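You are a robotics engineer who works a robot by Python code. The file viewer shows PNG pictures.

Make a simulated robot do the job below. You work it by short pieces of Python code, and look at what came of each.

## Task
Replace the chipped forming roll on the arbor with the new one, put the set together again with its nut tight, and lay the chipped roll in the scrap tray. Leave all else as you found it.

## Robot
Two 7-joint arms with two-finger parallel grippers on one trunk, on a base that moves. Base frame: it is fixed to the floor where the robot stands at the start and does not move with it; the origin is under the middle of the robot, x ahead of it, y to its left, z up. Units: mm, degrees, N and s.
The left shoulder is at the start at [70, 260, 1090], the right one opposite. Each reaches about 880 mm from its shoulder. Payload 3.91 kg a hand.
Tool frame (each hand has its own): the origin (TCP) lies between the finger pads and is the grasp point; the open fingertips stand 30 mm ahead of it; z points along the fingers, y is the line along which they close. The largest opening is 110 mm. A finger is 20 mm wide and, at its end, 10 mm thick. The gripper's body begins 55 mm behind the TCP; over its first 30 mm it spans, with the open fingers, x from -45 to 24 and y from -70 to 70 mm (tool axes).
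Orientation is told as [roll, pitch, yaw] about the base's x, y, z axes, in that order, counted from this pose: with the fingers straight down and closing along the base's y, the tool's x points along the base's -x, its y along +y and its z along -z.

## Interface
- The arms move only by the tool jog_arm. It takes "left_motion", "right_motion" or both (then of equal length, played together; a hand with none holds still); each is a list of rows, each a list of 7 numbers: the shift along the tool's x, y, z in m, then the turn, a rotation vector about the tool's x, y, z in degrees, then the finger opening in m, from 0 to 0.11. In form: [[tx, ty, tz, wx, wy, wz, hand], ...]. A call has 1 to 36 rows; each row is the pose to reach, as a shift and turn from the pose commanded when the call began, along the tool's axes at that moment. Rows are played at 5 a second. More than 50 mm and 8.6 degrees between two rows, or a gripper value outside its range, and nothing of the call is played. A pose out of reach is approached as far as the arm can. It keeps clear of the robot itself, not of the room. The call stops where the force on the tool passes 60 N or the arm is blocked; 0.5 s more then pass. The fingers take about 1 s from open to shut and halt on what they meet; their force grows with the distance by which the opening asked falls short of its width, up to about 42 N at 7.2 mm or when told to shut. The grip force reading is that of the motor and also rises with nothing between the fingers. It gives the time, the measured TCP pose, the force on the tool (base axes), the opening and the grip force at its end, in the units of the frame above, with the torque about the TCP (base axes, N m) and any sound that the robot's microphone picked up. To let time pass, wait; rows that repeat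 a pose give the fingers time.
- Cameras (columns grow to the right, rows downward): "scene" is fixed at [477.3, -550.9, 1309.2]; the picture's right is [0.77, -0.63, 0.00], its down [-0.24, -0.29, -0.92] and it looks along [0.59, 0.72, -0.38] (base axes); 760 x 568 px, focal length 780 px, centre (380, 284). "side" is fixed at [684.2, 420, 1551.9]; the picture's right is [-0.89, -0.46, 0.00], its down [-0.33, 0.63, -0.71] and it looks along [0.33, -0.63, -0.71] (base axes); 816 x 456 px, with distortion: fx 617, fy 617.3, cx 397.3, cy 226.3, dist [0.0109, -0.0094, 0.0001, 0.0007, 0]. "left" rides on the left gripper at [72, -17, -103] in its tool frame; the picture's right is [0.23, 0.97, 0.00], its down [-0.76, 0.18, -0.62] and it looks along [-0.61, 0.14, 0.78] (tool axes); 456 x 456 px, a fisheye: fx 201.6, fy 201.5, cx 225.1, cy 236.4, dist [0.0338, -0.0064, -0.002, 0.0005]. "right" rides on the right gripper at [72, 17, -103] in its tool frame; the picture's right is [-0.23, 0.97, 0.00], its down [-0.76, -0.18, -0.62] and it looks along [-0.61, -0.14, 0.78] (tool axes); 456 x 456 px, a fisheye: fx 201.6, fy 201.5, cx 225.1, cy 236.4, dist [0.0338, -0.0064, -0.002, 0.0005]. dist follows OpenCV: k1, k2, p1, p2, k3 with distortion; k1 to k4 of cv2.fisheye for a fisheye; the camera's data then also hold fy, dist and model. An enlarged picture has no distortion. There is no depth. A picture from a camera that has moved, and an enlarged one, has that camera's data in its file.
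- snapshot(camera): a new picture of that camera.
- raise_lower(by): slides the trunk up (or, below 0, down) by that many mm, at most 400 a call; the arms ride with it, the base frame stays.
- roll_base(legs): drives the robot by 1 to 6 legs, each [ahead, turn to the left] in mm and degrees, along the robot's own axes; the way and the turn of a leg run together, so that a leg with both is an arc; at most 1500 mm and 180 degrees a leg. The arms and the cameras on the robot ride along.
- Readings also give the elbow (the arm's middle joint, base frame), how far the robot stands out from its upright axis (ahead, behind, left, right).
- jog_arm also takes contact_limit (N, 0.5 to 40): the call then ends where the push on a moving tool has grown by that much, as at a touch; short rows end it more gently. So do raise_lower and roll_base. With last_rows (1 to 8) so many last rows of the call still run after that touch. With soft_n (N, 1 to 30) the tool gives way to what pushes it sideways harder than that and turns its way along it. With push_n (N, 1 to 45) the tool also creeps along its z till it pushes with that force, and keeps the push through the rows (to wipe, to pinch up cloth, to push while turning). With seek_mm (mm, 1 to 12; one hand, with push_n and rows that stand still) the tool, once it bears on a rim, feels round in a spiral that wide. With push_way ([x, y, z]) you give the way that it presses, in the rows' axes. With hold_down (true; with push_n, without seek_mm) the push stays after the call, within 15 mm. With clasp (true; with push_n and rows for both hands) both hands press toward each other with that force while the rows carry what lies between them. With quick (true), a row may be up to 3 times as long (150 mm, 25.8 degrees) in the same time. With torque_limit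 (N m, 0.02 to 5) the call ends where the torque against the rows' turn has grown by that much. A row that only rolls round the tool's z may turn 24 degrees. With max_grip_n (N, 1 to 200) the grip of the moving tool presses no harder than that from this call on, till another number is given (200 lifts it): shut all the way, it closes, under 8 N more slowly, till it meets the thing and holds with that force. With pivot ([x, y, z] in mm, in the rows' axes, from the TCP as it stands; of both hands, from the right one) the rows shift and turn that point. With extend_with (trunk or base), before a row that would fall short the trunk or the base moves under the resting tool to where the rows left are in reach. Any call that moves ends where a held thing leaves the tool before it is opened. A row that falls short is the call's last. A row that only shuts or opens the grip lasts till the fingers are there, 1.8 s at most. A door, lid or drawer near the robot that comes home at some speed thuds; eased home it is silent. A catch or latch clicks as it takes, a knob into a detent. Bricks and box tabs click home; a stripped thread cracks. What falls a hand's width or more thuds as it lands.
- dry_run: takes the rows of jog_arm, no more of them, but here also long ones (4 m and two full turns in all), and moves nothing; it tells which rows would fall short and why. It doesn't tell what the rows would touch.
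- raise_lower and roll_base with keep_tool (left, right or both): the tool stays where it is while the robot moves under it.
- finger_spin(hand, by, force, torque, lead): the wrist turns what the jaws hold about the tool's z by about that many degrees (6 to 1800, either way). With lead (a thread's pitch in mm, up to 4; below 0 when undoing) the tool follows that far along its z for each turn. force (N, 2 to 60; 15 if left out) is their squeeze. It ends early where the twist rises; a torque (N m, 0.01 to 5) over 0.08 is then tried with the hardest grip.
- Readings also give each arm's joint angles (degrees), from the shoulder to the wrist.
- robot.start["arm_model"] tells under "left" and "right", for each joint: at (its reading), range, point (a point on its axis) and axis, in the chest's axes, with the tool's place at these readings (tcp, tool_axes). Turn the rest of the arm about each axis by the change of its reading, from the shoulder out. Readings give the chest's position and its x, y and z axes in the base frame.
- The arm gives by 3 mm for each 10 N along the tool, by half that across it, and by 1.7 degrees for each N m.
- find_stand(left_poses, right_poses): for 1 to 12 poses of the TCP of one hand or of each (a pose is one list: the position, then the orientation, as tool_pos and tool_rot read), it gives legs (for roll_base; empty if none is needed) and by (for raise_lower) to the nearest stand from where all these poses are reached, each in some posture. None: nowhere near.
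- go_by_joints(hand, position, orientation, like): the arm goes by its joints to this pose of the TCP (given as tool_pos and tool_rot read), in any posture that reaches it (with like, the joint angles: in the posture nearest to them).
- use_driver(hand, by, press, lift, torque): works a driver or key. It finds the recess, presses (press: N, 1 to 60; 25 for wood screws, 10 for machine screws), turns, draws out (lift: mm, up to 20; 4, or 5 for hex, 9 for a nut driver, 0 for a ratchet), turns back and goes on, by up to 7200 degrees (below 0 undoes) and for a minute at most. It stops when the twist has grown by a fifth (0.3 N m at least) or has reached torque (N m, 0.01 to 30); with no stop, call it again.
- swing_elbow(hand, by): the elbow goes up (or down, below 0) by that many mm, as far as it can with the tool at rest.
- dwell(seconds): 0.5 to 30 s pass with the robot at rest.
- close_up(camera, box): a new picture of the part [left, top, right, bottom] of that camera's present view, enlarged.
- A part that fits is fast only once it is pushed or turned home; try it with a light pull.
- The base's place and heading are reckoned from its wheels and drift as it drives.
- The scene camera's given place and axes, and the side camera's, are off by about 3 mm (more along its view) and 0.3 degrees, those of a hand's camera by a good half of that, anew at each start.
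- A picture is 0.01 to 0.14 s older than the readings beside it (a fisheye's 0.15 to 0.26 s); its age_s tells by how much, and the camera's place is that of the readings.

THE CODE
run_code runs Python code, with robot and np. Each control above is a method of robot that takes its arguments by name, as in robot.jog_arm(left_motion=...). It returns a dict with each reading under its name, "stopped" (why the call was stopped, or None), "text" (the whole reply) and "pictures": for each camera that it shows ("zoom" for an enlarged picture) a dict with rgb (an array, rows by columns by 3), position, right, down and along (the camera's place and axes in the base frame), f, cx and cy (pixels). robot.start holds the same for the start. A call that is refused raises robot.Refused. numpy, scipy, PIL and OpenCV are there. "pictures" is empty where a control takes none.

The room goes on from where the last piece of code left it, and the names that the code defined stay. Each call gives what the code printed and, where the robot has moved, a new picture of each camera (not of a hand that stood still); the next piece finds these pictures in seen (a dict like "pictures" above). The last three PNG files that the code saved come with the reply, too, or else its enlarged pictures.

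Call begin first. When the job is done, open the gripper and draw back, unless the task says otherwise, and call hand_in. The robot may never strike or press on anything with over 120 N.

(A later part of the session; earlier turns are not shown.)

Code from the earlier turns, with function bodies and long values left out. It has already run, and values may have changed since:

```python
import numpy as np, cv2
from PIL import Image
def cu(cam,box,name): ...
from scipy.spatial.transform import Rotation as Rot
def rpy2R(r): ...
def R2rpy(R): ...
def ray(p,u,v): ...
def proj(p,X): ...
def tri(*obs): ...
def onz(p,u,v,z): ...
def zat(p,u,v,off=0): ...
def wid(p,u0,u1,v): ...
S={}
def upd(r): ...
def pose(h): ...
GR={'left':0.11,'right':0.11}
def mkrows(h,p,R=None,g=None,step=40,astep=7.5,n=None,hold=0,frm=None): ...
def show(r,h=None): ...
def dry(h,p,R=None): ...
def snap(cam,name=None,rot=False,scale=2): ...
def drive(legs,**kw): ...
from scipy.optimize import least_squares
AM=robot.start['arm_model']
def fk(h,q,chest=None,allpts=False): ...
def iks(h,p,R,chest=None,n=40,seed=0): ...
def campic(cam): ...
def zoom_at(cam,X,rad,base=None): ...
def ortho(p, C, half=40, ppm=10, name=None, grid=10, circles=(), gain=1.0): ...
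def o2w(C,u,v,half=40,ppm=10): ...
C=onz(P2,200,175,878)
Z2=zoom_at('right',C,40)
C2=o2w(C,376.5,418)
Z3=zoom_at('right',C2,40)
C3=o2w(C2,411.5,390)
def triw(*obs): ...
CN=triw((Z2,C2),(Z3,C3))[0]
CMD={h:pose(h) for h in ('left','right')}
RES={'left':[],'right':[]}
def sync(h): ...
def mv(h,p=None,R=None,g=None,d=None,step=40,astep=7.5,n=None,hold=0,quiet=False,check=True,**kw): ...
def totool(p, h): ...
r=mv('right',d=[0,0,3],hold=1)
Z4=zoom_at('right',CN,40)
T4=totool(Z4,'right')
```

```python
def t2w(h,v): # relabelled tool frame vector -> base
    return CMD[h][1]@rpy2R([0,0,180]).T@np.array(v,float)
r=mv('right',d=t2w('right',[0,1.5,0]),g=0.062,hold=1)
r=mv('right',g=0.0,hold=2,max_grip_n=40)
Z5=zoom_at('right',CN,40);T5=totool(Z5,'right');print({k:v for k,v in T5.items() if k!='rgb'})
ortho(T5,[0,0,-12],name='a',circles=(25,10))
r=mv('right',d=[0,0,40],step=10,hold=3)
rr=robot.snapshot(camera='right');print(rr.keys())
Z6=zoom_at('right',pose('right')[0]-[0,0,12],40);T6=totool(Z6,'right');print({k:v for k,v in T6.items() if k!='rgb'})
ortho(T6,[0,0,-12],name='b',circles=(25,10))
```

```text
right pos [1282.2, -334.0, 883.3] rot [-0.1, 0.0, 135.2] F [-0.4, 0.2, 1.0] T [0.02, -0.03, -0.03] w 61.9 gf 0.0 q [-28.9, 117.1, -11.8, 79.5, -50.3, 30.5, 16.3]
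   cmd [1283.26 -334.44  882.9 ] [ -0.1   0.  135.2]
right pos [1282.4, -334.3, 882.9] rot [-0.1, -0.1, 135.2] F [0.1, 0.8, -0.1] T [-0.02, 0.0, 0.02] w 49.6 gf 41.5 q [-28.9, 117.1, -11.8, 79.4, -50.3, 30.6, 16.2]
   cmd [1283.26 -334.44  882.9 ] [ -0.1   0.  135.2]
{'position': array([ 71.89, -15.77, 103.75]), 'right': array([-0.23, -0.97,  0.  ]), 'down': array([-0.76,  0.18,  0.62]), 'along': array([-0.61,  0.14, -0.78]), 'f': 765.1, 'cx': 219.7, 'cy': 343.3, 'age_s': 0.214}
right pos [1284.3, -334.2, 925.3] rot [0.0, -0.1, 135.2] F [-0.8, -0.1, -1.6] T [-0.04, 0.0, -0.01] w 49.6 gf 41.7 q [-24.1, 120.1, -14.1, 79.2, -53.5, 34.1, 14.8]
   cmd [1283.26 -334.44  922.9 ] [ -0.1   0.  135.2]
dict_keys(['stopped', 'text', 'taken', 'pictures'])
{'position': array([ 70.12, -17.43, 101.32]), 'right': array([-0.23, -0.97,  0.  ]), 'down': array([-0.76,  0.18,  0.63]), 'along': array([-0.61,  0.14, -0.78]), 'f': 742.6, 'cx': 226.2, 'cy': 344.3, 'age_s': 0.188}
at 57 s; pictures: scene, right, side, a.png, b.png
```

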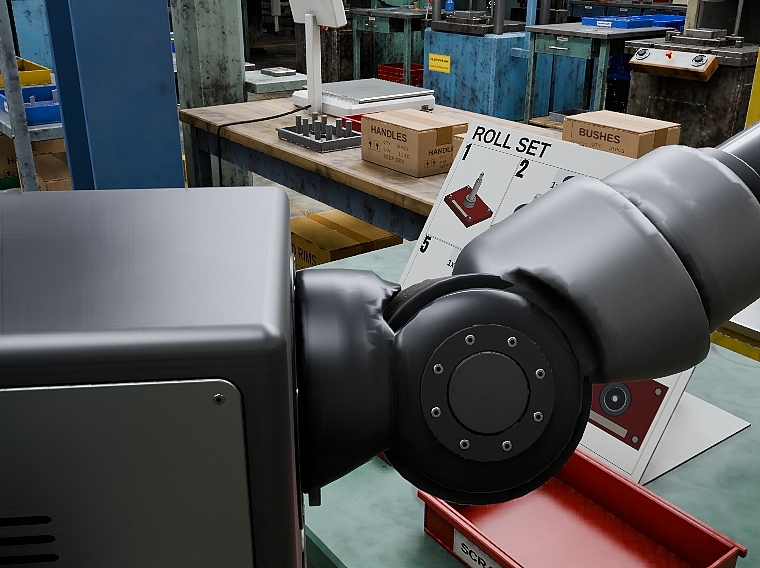

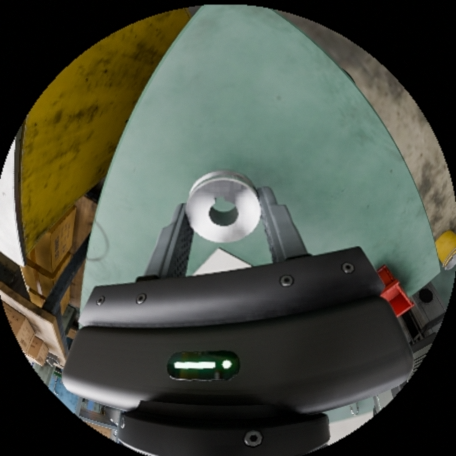

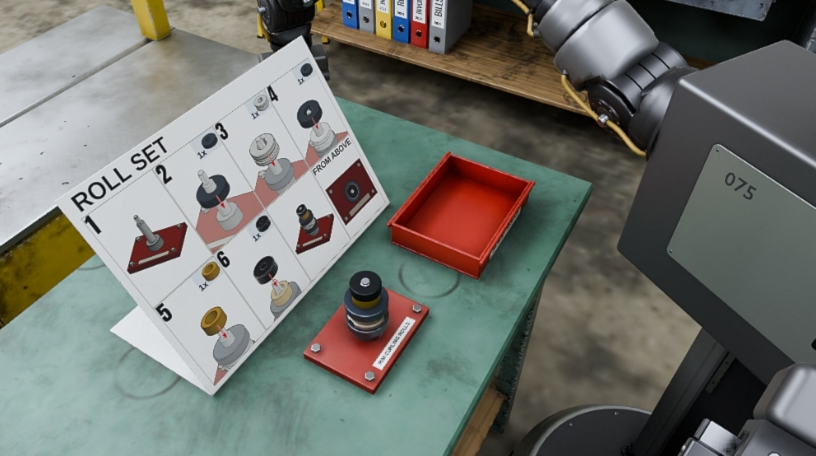

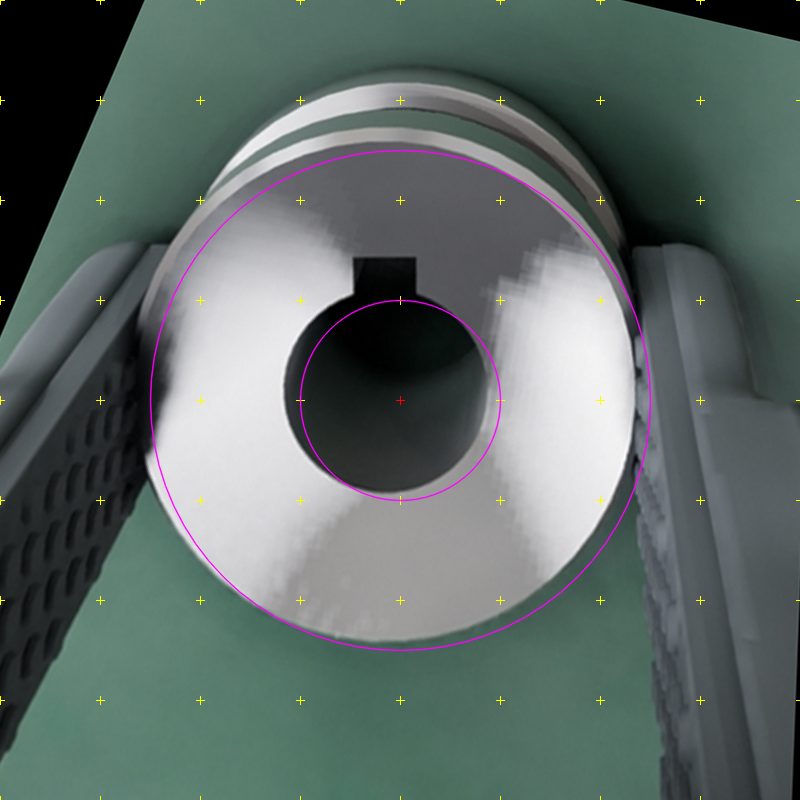

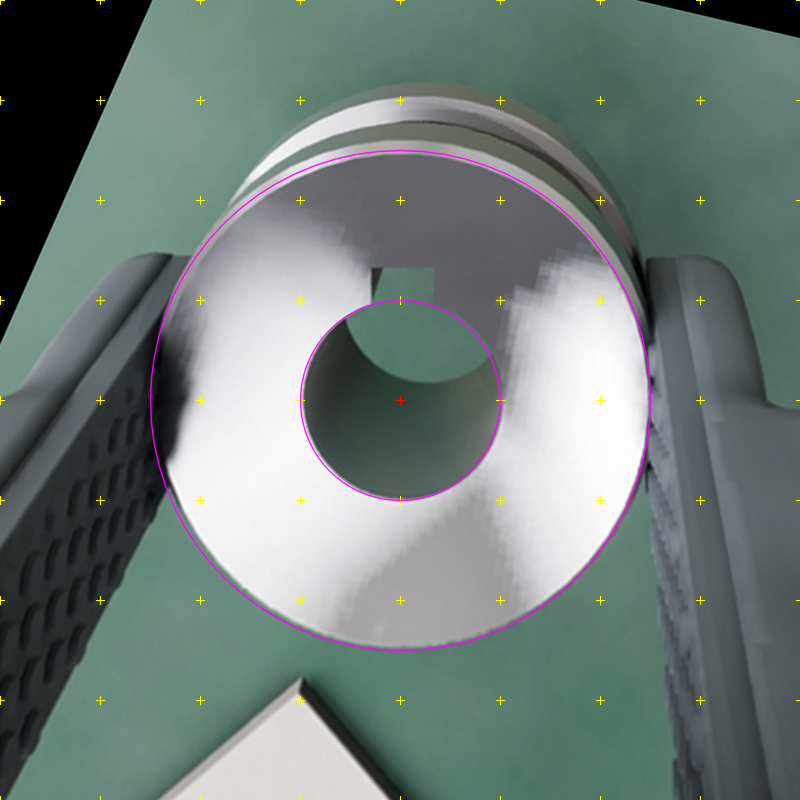

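```python
CAMS={'right':[T4,T5,T6]}
def trunk(by,**kw):
    r=upd(robot.raise_lower(by=by,**kw))
    for h in CMD: CMD[h]=(CMD[h][0]+[0,0,by],CMD[h][1])
    show(r);print(r['chest position']);return r
r=trunk(170)
for P in ([945,5,1100],[945,5,930],[870,180,880],[900,280,880],[920,-260,890]):
    print(P);o=iks('right',np.array(P,float),[0,0,178],n=10)
```

```text
left pos [580.8, 314.9, 1449.6] rot [0.1, -55.0, 76.1] F [-1.1, -0.5, -0.4] T [0.01, -0.01, -0.02] w 110.1 gf 0.1 q [161.5, 17.9, -120.2, 114.4, -77.2, 6.8, -166.8]
right pos [1283.2, -334.8, 1093.7] rot [0.0, -0.1, 135.2] F [0.3, 0.2, -2.8] T [0.0, 0.03, 0.01] w 49.6 gf 42.2 q [-24.2, 120.2, -14.4, 79.3, -53.1, 34.3, 15.0]
[476.3, -238.4, 1289.4]
[945, 5, 1100]
[-55. 147.  52. 121. -61.  16.  51.] margin 0 elbow [1042. -192. 1463.]
[945, 5, 930]
[  90.   37. -112.  112.  -70.   -7.   42.] margin 14 elbow [1078. -168. 1280.]
[870, 180, 880]
[  79.    8. -100.   68.  -75.   -6.   29.] margin 9 elbow [ 955.  -28. 1210.]
[  31.   -8.  -21.   80.   12. -112. -111.] margin 3 elbow [ 800. -109.  984.]
[  30.  -13.   -6.   80.  -22. -113.  -90.] margin 2 elbow [ 775. -100.  986.]
[900, 280, 880]
[ 81. -18. 146.  22.  48.  47. 122.] margin 1 elbow [ 843.   29. 1206.]
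[ 57. -11.  -9.  30. -41. -87. -66.] margin 12 elbow [ 850.   -9. 1114.]
[920, -260, 890]
[  74.   70. -116.  144.  -67.  -36.   36.] margin 0 elbow [1100. -397. 1233.]
[ 89.   8. 138. 144.  58. -37.   8.] margin 0 elbow [ 997.  -55. 1258.]
at 60 s; pictures: scene, right, left, side
```

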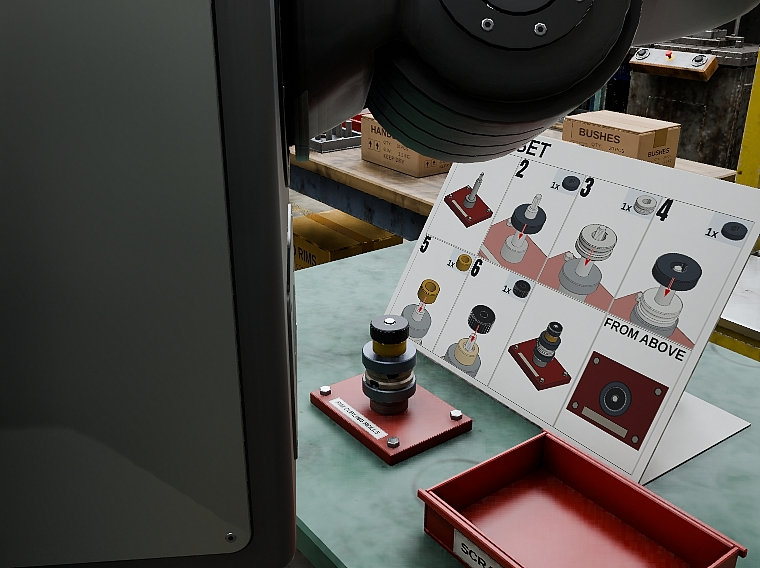

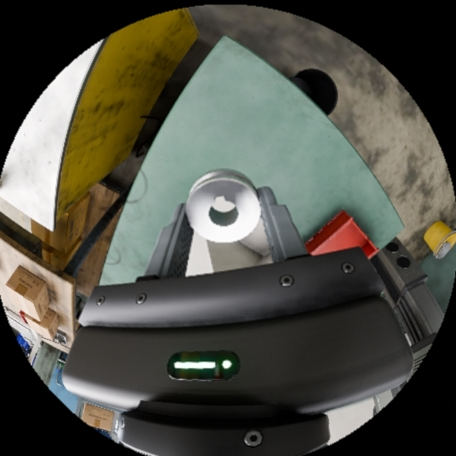

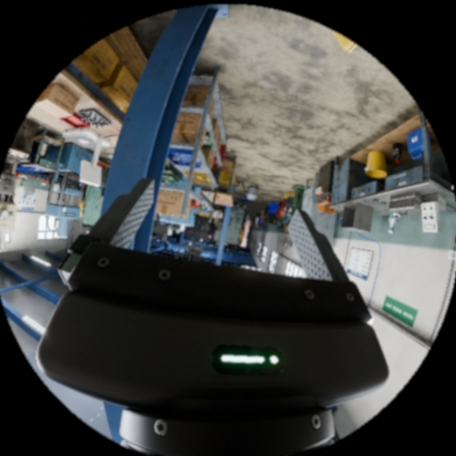

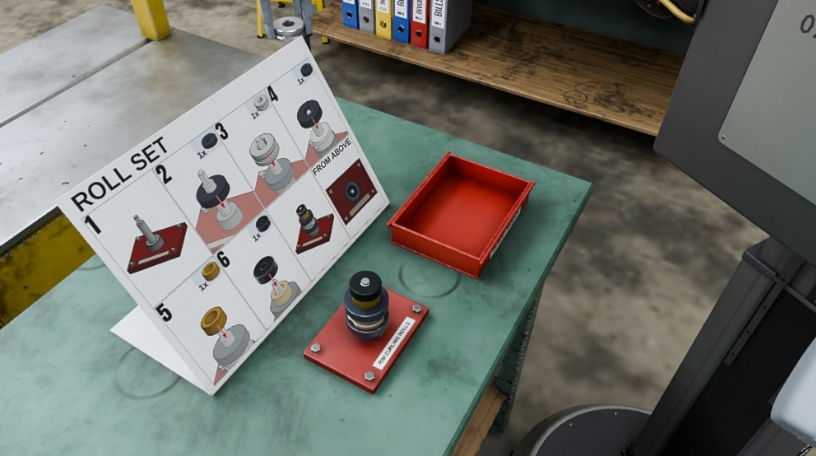

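```python
def chestof(x,y,hd,z): return (np.array([x,y,z],float),Rot.from_euler('z',hd,degrees=True).as_matrix())
def ik1(h,p,R,seed,chest=None):
    R=np.array(R,float)
    if R.shape==(3,):R=rpy2R(R)
    rg=np.array(AM[h]['range']);mid=rg.mean(1);half=(rg[:,1]-rg[:,0])/2
    def f(q):
        pp,RR=fk(h,q,chest)
        return np.r_[pp-p,Rot.from_matrix(RR@R.T).as_rotvec(degrees=True)*5,0.5*((q-mid)/half)**5]
    s=least_squares(f,np.clip(seed,rg[:,0]+.5,rg[:,1]-.5),bounds=(rg[:,0],rg[:,1]),max_nfev=40)
    q=s.x
    return q,(min((q-rg[:,0]).min(),(rg[:,1]-q).min()) if np.linalg.norm(s.fun[:6])<1 else -1)
T=[[945,5,1030],[945,5,915],[835,-100,883],[835,0,883],[835,100,883],[930,160,883],[850,200,883],[920,-260,890]]
for (x,y,hd) in [(476,-238,56),(476,-238,40),(476,-100,30),(476,0,20),(450,100,0)]:
    for zc in (1200,1290,1360):
        ch=chestof(x,y,hd,zc)
        print((x,y,hd,zc),[round(ik1('right',np.array(P,float),[0,0,178],[90,35,-110,105,-65,0,40],ch)[1]) for P in T])
```

```text
(476, -238, 56, 1200) [17, 18, -1, 16, 20, 18, 19, -1]
(476, -238, 56, 1290) [18, 19, 9, 20, 21, 20, 19, 0]
(476, -238, 56, 1360) [19, 21, 19, 20, 21, 21, 18, 12]
(476, -238, 40, 1200) [21, 21, 13, 20, 13, 10, -1, 0]
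(476, -238, 40, 1290) [14, 20, 20, 19, 16, 5, -1, 10]
(476, -238, 40, 1360) [20, 21, 20, 20, 14, -1, -1, 20]
(476, -100, 30, 1200) [21, 21, 0, 16, 20, 19, 11, -1]
(476, -100, 30, 1290) [17, 17, 10, 20, 20, 18, 10, 9]
(476, -100, 30, 1360) [14, 21, 18, 20, 19, 17, 8, 20]
(476, 0, 20, 1200) [21, 15, -1, 9, 21, 20, 12, 6]
(476, 0, 20, 1290) [19, 18, 7, 16, 20, 17, 12, 16]
(476, 0, 20, 1360) [19, 21, 18, 19, 19, 19, 11, 23]
(450, 100, 0, 1200) [21, 21, 13, 20, 18, 12, 6, 16]
(450, 100, 0, 1290) [20, 21, 19, 20, 18, 11, 5, 20]
(450, 100, 0, 1360) [18, 20, 20, 20, 19, 10, 6, 23]
at 60 s; pictures: none, as the robot has not moved
```

```python
r=trunk(125)
r=mv('right',[1190,-430,1270],[0,0,150])
q0=np.array(S['right_joint angles'])
for P,seed in (([1100,-400,1230],[60,90,-90,110,-65,20,40]),([950,-80,1200],[110,40,-100,120,-75,20,40]),([940,20,1170],[110,40,-100,120,-75,20,40])):
    q1,m=ik1('right',np.array(P,float),[0,0,178],seed);print(P,np.round(q1),m)
    for s in np.linspace(0,1,7):
        Q=fk('right',q0+(q1-q0)*s,allpts=True);print('   ',np.round(Q[3]),np.round(Q[5]),np.round(Q[7]))
print(robot.dry_run(right_motion=mkrows('right',[1000,-300,1230],[0,0,178],frm=CMD['right']))['text'])
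print(robot.dry_run(right_motion=mkrows('right',[940,20,1200],[0,0,178],frm=CMD['right']))['text'])
```

```text
left pos [580.6, 316.0, 1573.8] rot [0.1, -55.0, 76.1] F [0.3, -0.5, -0.8] T [0.03, 0.01, 0.0] w 110.1 gf 0.0 q [161.5, 17.8, -120.4, 114.3, -77.0, 6.8, -166.8]
right pos [1283.6, -333.7, 1218.0] rot [0.0, -0.1, 135.2] F [-0.4, 0.6, -2.4] T [0.03, -0.01, -0.01] w 49.6 gf 41.7 q [-24.2, 120.1, -14.1, 79.3, -53.4, 34.1, 14.9]
[477.2, -238.4, 1415.9]
right pos [1188.8, -429.5, 1272.6] rot [0.3, -0.2, 149.7] F [0.5, 0.4, -2.3] T [0.03, 0.02, -0.01] w 49.6 gf 42.1 q [13.5, 127.4, -44.5, 101.6, -56.2, 30.2, -1.7]
   cmd [1190. -430. 1270.] [  0.   0. 150.]
[1100, -400, 1230] [ 31. 123. -49. 125. -63.  16. -16.] 19.46975298860039
    [ 979. -521. 1628.] [1191. -428. 1463.] [1190. -429. 1273.]
    [ 975. -531. 1622.] [1177. -424. 1454.] [1175. -425. 1264.]
    [ 972. -541. 1616.] [1162. -420. 1446.] [1159. -421. 1256.]
    [ 969. -550. 1609.] [1147. -415. 1438.] [1144. -416. 1248.]
    [ 966. -558. 1602.] [1132. -410. 1431.] [1129. -411. 1241.]
    [ 964. -566. 1595.] [1116. -405. 1425.] [1114. -406. 1235.]
    [ 962. -574. 1587.] [1100. -400. 1420.] [1100. -400. 1230.]
[950, -80, 1200] [ 121.   46. -123.  135.  -68.    8.   53.] 8.751626963929567
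    [ 979. -521. 1628.] [1191. -428. 1463.] [1190. -429. 1273.]
    [1000. -566. 1534.] [1167. -422. 1358.] [1133. -390. 1174.]
    [1034. -552. 1449.] [1137. -349. 1285.] [1071. -299. 1114.]
    [1073. -491. 1399.] [1097. -249. 1264.] [1011. -201. 1101.]
    [1103. -405. 1401.] [1047. -159. 1288.] [ 961. -129. 1121.]
    [1110. -320. 1455.] [ 994. -102. 1336.] [ 938.  -91. 1154.]
    [1083. -258. 1547.] [ 950.  -80. 1390.] [ 950.  -80. 1200.]
[940, 20, 1170] [ 112.   33. -120.  117.  -66.    8.   50.] 18.073181514048912
    [ 979. -521. 1628.] [1191. -428. 1463.] [1190. -429. 1273.]
    [1010. -560. 1524.] [1179. -420. 1345.] [1143. -387. 1161.]
    [1049. -534. 1430.] [1155. -337. 1259.] [1087. -286. 1089.]
    [1087. -456. 1376.] [1116. -219. 1229.] [1027. -172. 1069.]
    [1109. -349. 1377.] [1062. -106. 1250.] [ 972.  -78. 1085.]
    [1103. -244. 1433.] [ 999.  -25. 1301.] [ 939.  -17. 1121.]
    [1059. -164. 1526.] [ 940.   20. 1360.] [ 940.   20. 1170.]
right hand would fall short: row 6 (row 6: joint 4 at its end (1 is at the shoulder); short by 17.0 mm and 2.0 degrees; the last pose is in reach with the trunk moved by -100.0 mm; with extend_with the robot looks for a place from which the rows are in reach)
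every row is in reach
at 63 s; pictures: scene, right, left, side
```

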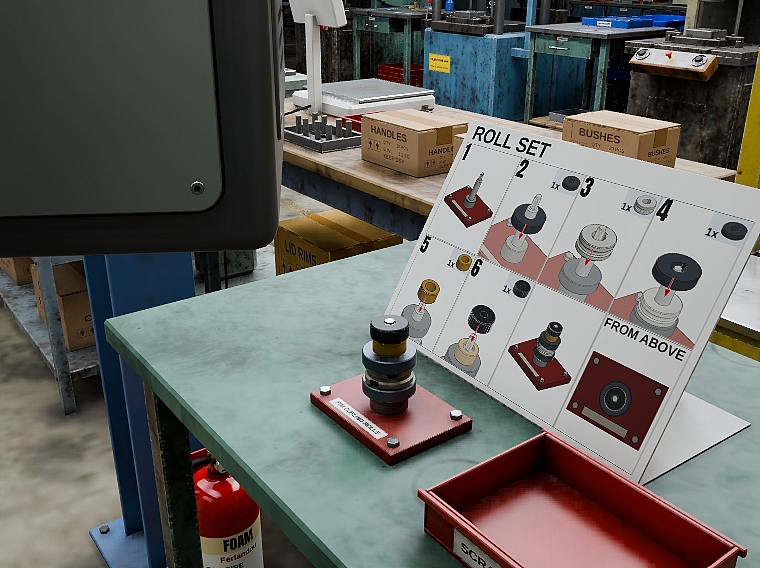

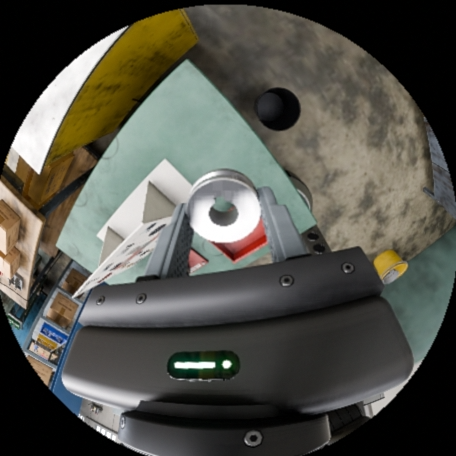

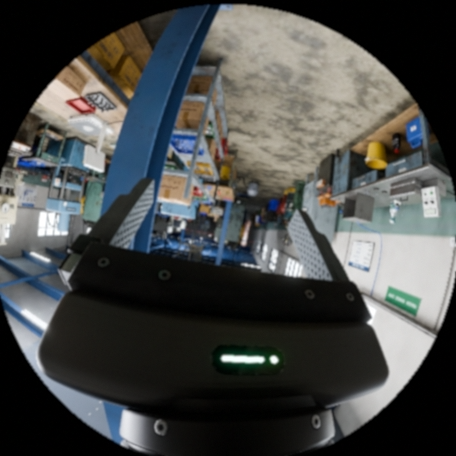

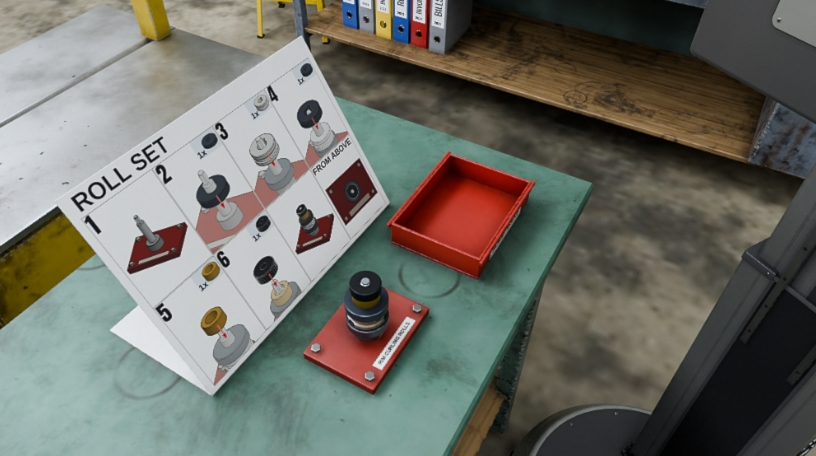

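```python
r=mv('right',[1080,-380,1130],[0,0,178],step=25);print(r['right_elbow'])
r=mv('right',[1000,-230,1070],step=25);print(r['right_elbow'])
r=mv('right',[920,-20,1070],step=25);print(r['right_elbow'])
```

```text
right pos [1079.7, -378.7, 1131.6] rot [0.2, -0.3, 177.9] F [-0.2, -0.3, -1.6] T [-0.02, 0.04, 0.0] w 49.6 gf 42.1 q [16.1, 115.6, -53.8, 126.9, -47.5, 0.9, -10.1]
   cmd [1080. -380. 1130.] [  0.   0. 178.]
[1013.6, -535.7, 1555.8]
right pos [1000.5, -226.4, 1071.5] rot [0.2, -0.3, 177.9] F [0.1, 0.2, -3.4] T [0.01, 0.02, 0.02] w 49.6 gf 42.0 q [62.2, 77.3, -78.0, 136.0, -83.6, -14.7, 25.6]
   cmd [1000. -230. 1070.] [  0.   0. 178.]
[1089.4, -438.0, 1367.8]
right pos [920.7, -18.7, 1072.4] rot [0.2, -0.3, 177.9] F [-0.1, 0.9, -2.2] T [0.0, 0.01, 0.03] w 49.6 gf 41.8 q [92.7, 36.9, -112.6, 120.1, -70.5, -8.1, 49.7]
   cmd [ 920.  -20. 1070.] [  0.   0. 178.]
[1080.4, -171.5, 1417.7]
at 71 s; pictures: scene, right, side
```

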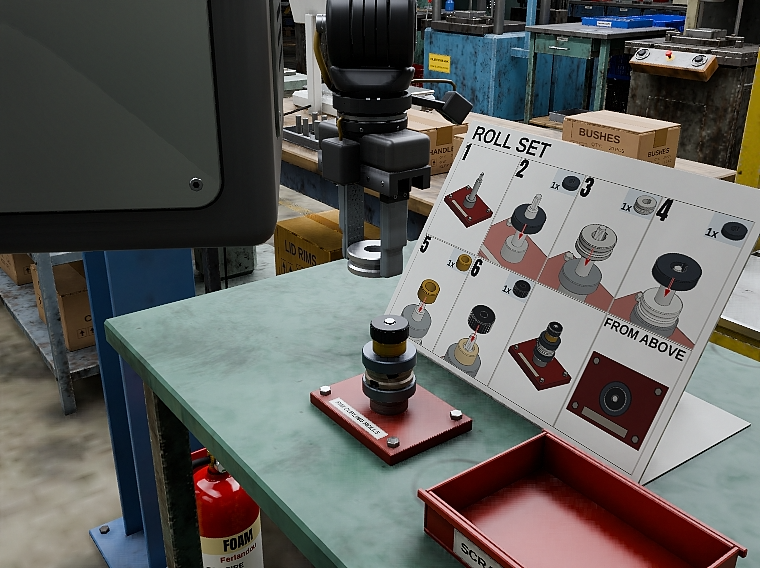

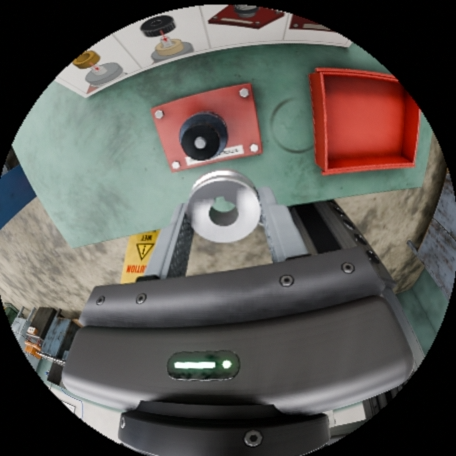

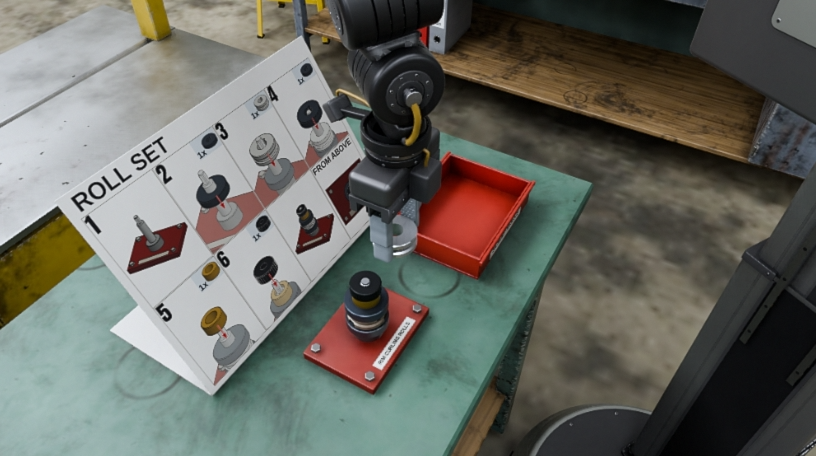

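```python
a=cu('scene',[335,230,415,290],'a');b=cu('scene',[345,345,435,415],'b');c=cu('scene',[560,215,630,270],'c')
```

```text
at 71 s; pictures: a.png, b.png, c.png
```

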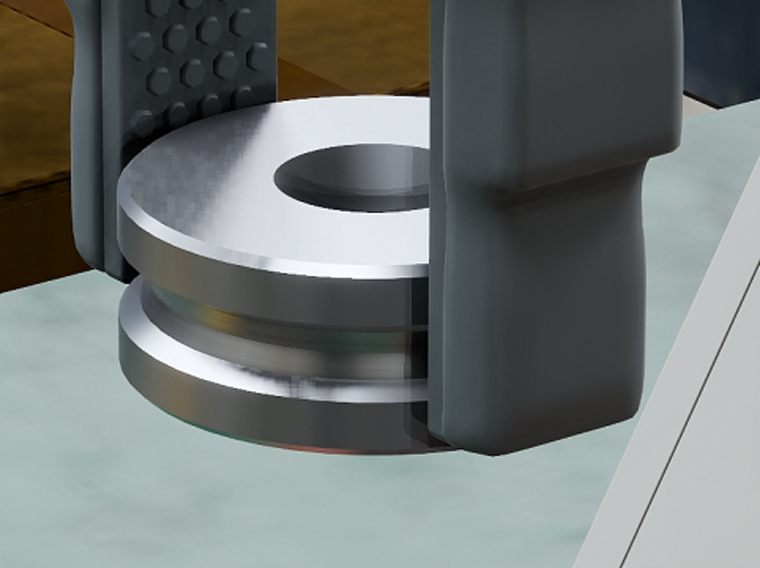

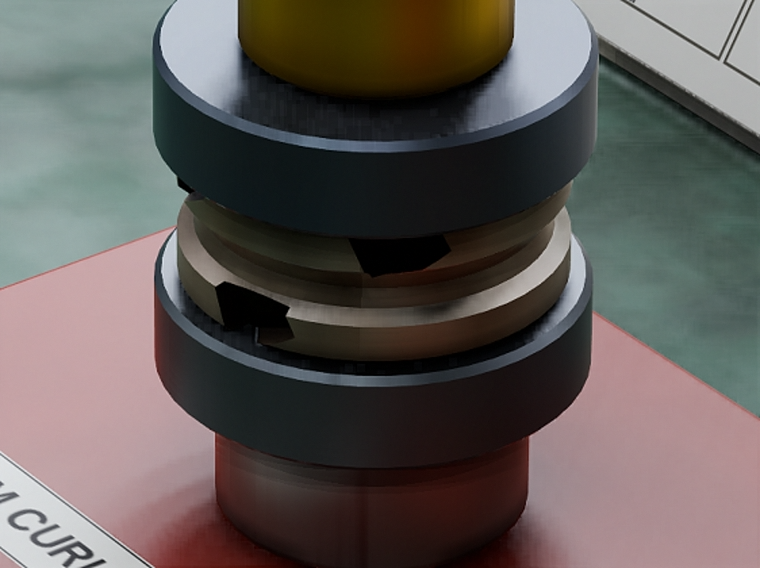

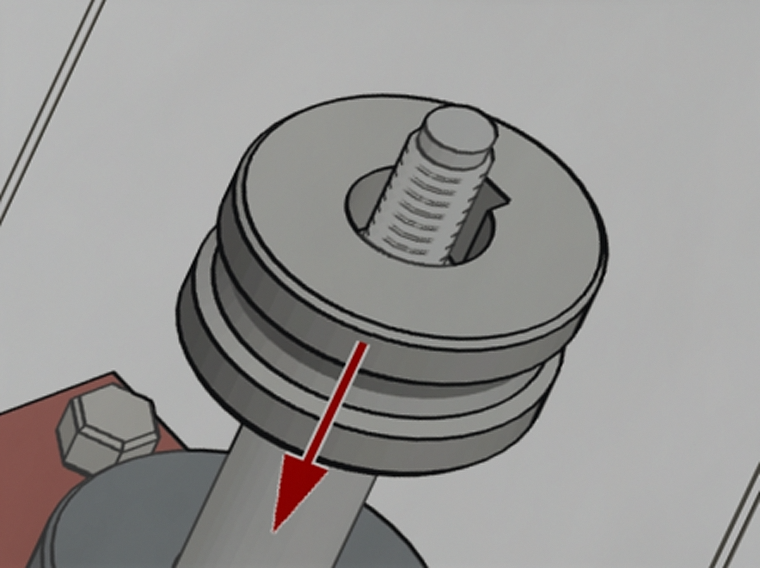

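```python
r=mv('right',[970,160,1070],step=30)
r=trunk(-90)
r=mv('right',[985,160,900],step=25,hold=1)
r=mv('right',[985,160,876],step=1.5,contact_limit=4)
```

```text
right pos [972.5, 162.1, 1071.6] rot [0.2, -0.3, 177.9] F [0.1, 0.3, -2.9] T [-0.01, 0.01, -0.01] w 49.6 gf 42.5 q [91.5, 16.4, -113.2, 70.7, -68.9, 9.0, 24.1]
   cmd [ 970.  160. 1070.] [  0.   0. 178.]
left pos [580.2, 314.2, 1484.2] rot [0.1, -55.1, 76.1] F [-0.3, 0.0, -0.4] T [0.02, -0.03, -0.01] w 110.1 gf 0.1 q [161.5, 17.8, -120.4, 114.5, -77.0, 6.7, -166.6]
right pos [971.9, 161.2, 982.2] rot [0.2, -0.3, 177.9] F [-0.7, 0.1, -3.0] T [0.0, 0.02, 0.0] w 49.6 gf 41.7 q [92.7, 16.2, -115.4, 71.5, -67.3, 10.4, 25.2]
[474.8, -239.0, 1328.1]
right pos [987.1, 159.8, 901.8] rot [0.2, -0.3, 178.0] F [0.0, 0.3, -2.6] T [0.0, -0.02, 0.02] w 49.6 gf 41.8 q [84.2, 13.8, -118.4, 60.7, -61.1, 9.3, 19.1]
   cmd [985. 160. 900.] [  0.   0. 178.]
right pos [987.3, 161.2, 884.0] rot [0.2, -0.3, 177.9] F [0.2, -0.2, -2.4] T [0.02, -0.04, -0.01] w 49.6 gf 42.1 q [82.1, 12.6, -119.0, 57.3, -59.7, 9.6, 17.7]
STOPPED stopped in row 15 (right hand): the force on the tool changed by as much as was asked; the commanded pose now lies on the row's line, as far along as the tool got
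   cmd [985. 160. 884.] [  0.   0. 178.]
at 80 s; pictures: scene, right, left, side
```

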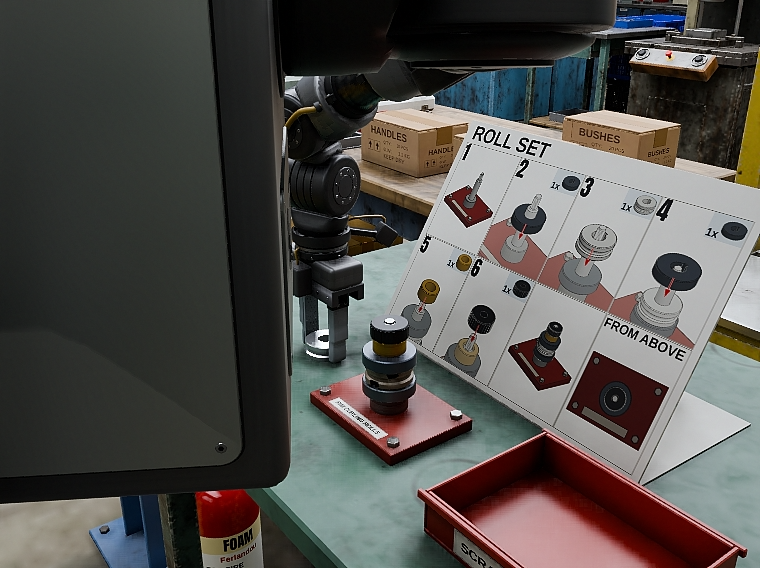

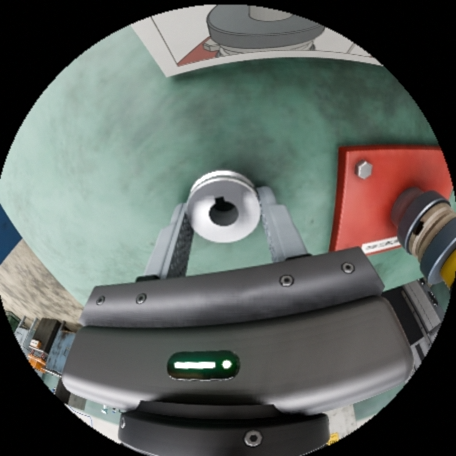

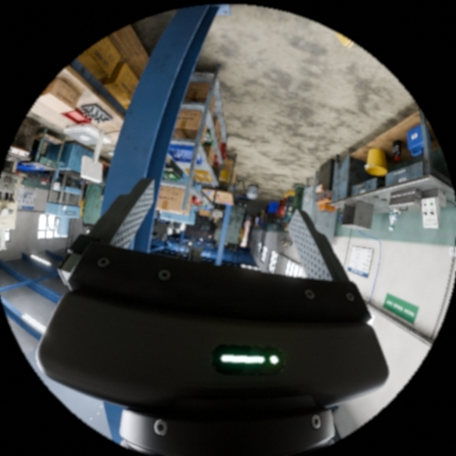

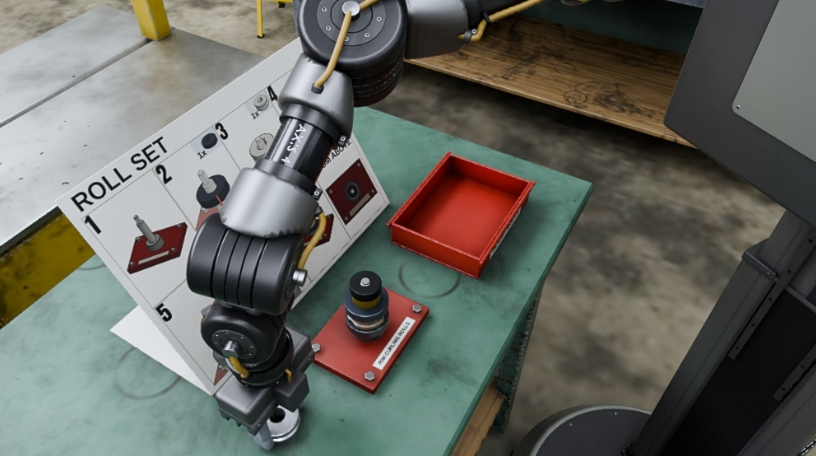

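```python
def rebase(h,last=4):
    m=np.mean(RES[h][-last:],0);print('rebase',m)
    CMD[h]=(CMD[h][0]+m[:3],Rot.from_rotvec(m[3:],degrees=True).as_matrix()@CMD[h][1]);RES[h].clear()
r=mv('right',d=[0,0,-0.7],hold=2)
r=mv('right',g=0.075,hold=2)
r=mv('right',d=[0,0,40],step=15,hold=1)
rebase('right',3)
PARK={'new':CMD['right'][0]-[0,0,40]};print(PARK)
r=mv('right',[985,160,1030],[0,0,178])
r=mv('right',[945,5,1030],[0,0,178],hold=2)
```

```text
right pos [987.1, 161.0, 883.9] rot [0.1, -0.1, 177.9] F [0.1, 0.0, 0.5] T [0.08, -0.09, 0.01] w 49.6 gf 41.6 q [82.1, 12.7, -118.9, 57.7, -59.6, 9.2, 17.9]
   cmd [985.  160.  883.3] [  0.   0. 178.]
right pos [985.7, 160.8, 882.9] rot [0.1, -0.1, 177.9] F [0.2, -0.6, 0.4] T [0.01, 0.03, 0.0] w 75.2 gf 0.1 q [82.0, 12.7, -118.9, 57.7, -59.6, 9.1, 17.9]
   cmd [985.  160.  883.3] [  0.   0. 178.]
right pos [985.9, 162.0, 922.3] rot [0.1, -0.1, 177.9] F [0.2, 0.4, -0.3] T [0.0, -0.02, -0.02] w 75.2 gf 0.1 q [86.2, 14.8, -116.8, 63.1, -63.3, 8.9, 19.8]
   cmd [985.  160.  923.3] [  0.   0. 178.]
rebase [ 1.23  1.27 -0.27 -0.1   0.1  -0.1 ]
{'new': array([986.23, 161.27, 883.03])}
right pos [986.6, 157.7, 1030.2] rot [0.1, -0.1, 177.9] F [-0.4, 0.0, -1.1] T [0.0, 0.02, -0.01] w 75.2 gf 0.2 q [96.4, 18.7, -111.8, 72.9, -72.8, 11.7, 23.3]
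   cmd [ 985.  160. 1030.] [  0.   0. 178.]
right pos [946.5, 4.7, 1029.3] rot [0.1, -0.1, 177.9] F [0.0, 0.5, 0.2] T [0.02, 0.01, 0.02] w 75.2 gf 0.0 q [100.2, 37.1, -113.5, 116.4, -70.9, -0.2, 46.1]
   cmd [ 945.    5. 1030.] [  0.   0. 178.]
at 86 s; pictures: scene, right, side
```

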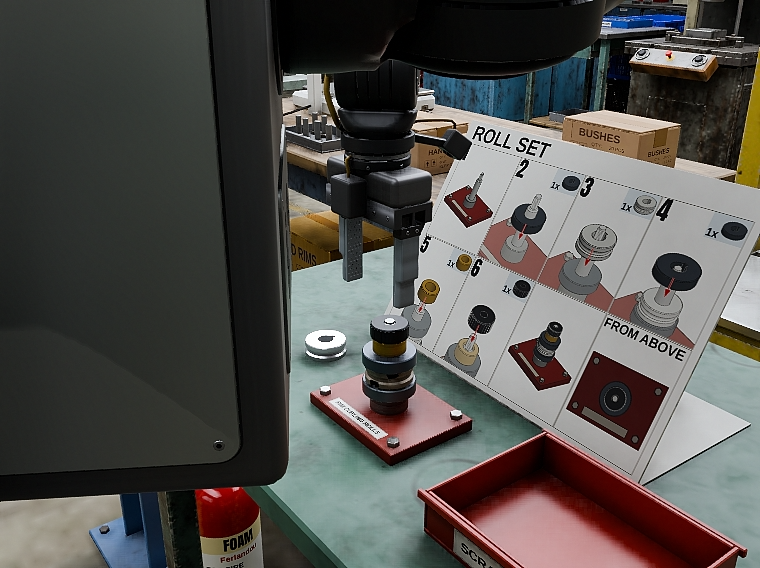

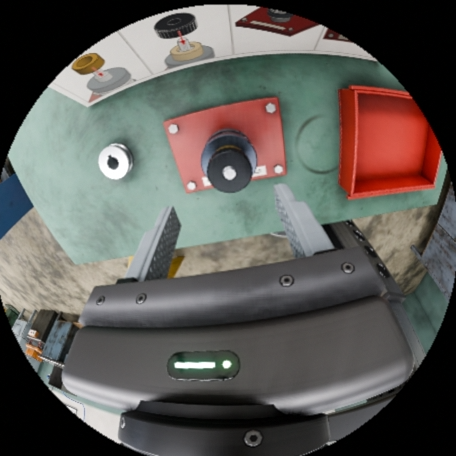

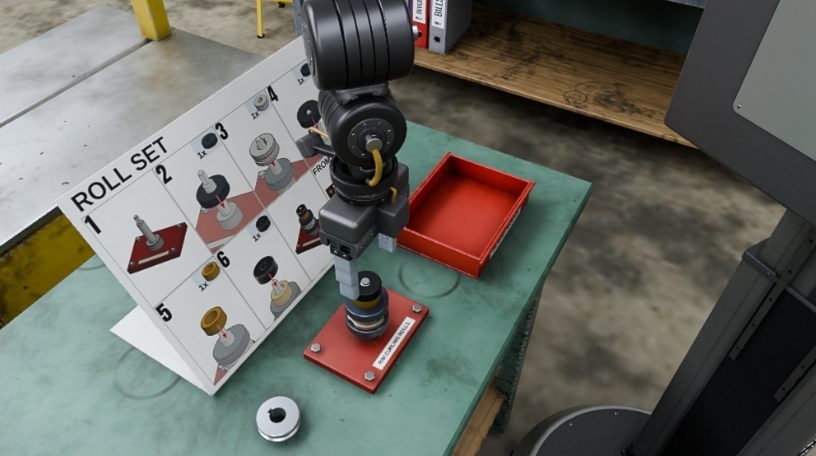

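```python
Q180=rpy2R([0,0,180])
Z7=campic('right');CAMS['right'].append(totool(Z7,'right'))
Mx=np.mean([np.stack([c['right'],c['down'],c['along']],1) for c in CAMS['right']],0)
u,s,vt=np.linalg.svd(Mx);MR=Q180.T@(u@vt);MP=np.array([72,17,-103.]);print(MR.T.round(4), np.mean([c['position'] for c in CAMS['right']],0))
def remount(p,P=None,R=None):
    if P is None: P,R=CMD['right']
    q=dict(p);q['position']=P+R@MP;M=R@MR
    q['right'],q['down'],q['along']=M[:,0],M[:,1],M[:,2];q['tool']=(P.copy(),R.copy());return q
def hz(X,rad):
    base=remount(Z7)
    return remount(zoom_at('right',X,rad,base))
def sheet(ims,name,cols=2,size=None):
    ims=[cv2.resize(i,size) if size else i for i in ims]
    while len(ims)%cols: ims.append(np.zeros_like(ims[0]))
    Image.fromarray(np.vstack([np.hstack(ims[i:i+cols]) for i in range(0,len(ims),cols)])).save(name+'.png')
C=onz(remount(Z7),229.5,173,964);print(C)
V=[]
r=mv('right',[C[0],C[1],1005],[0,0,178],hold=3)
V.append(hz(C,30))
ortho(V[0],C,half=30,ppm=12,name='a',circles=(5,20))
```

```text
[[-0.23  0.97 -0.  ]
 [-0.76 -0.18 -0.62]
 [-0.61 -0.14  0.78]] [ 70.91 -16.71 103.01]
[953.98  -1.72 964.  ]
right pos [954.4, -2.7, 1004.4] rot [0.2, -0.1, 177.9] F [0.3, -0.6, 0.5] T [0.01, 0.04, 0.03] w 75.2 gf 0.0 q [97.1, 38.2, -114.5, 114.8, -69.3, -3.0, 43.3]
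   cmd [ 953.98   -1.72 1005.  ] [  0.   0. 178.]
at 87 s; pictures: scene, right, side, a.png
```

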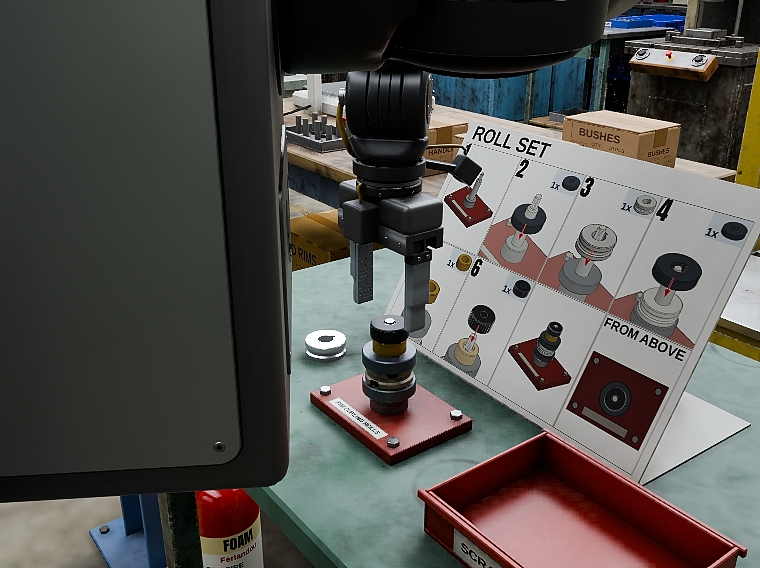

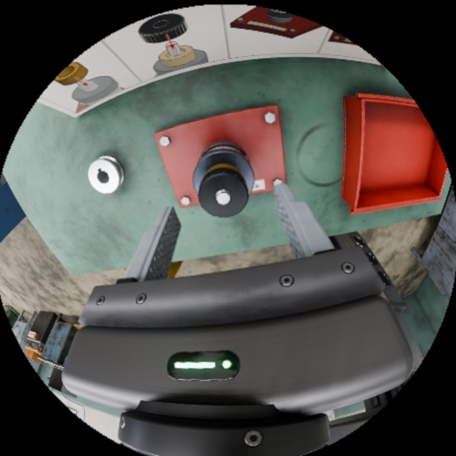

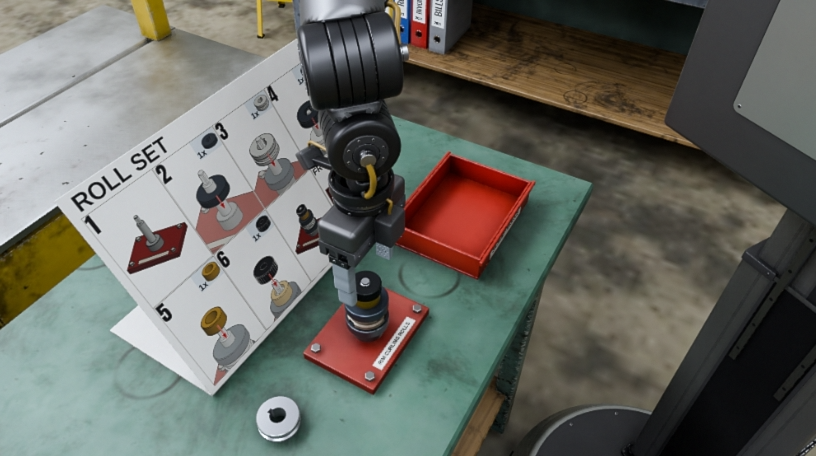

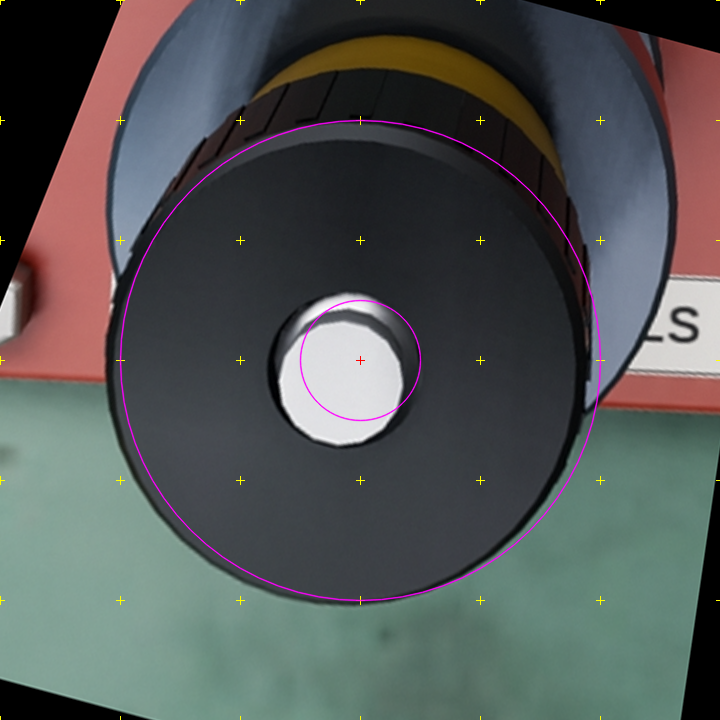

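```python
for yaw,z_ in [(128,1005),(88,1005),(228,1005),(268,1005),(318,1005),(178,1050),(178,985)]:
    r=mv('right',[953,-1,z_],[0,0,yaw],hold=4,quiet=True);print(yaw,S['right_joint angles'],RES['right'][-1])
    V.append(hz(C,30))
ims=[ortho(v,C,half=15,ppm=12) for v in V]
sheet(ims,'a',cols=4)
```

```text
128 [96.6, 38.6, -112.2, 115.1, -71.3, -2.9, 93.5] [-0.4  -0.5   0.4   0.08  0.06 -0.1 ]
88 [97.6, 38.0, -113.9, 115.4, -70.1, -2.7, 134.0] [-1.  -0.6 -0.1 -0.  -0.1 -0.1]
228 [102.3, 35.8, -122.7, 115.3, -62.9, -1.1, -5.2] [ 0.5   0.5   0.3  -0.16  0.28 -0.1 ]
268 [104.1, 34.9, -125.6, 115.6, -60.6, -0.8, -44.5] [ 0.7  0.2 -0.7 -0.1  0.1 -0.2]
318 [103.6, 35.2, -124.3, 115.6, -61.7, -0.9, -94.9] [ 0.6   0.6  -0.5  -0.07 -0.07  0.2 ]
178 [104.1, 38.3, -114.8, 117.7, -70.9, 2.6, 46.0] [ 1.2  -0.8   0.5   0.01  0.2  -0.2 ]
178 [96.1, 37.0, -117.8, 113.3, -65.9, -4.6, 42.6] [-0.5  -0.3  -0.2   0.01  0.2  -0.1 ]
at 107 s; pictures: scene, right, side, a.png
```

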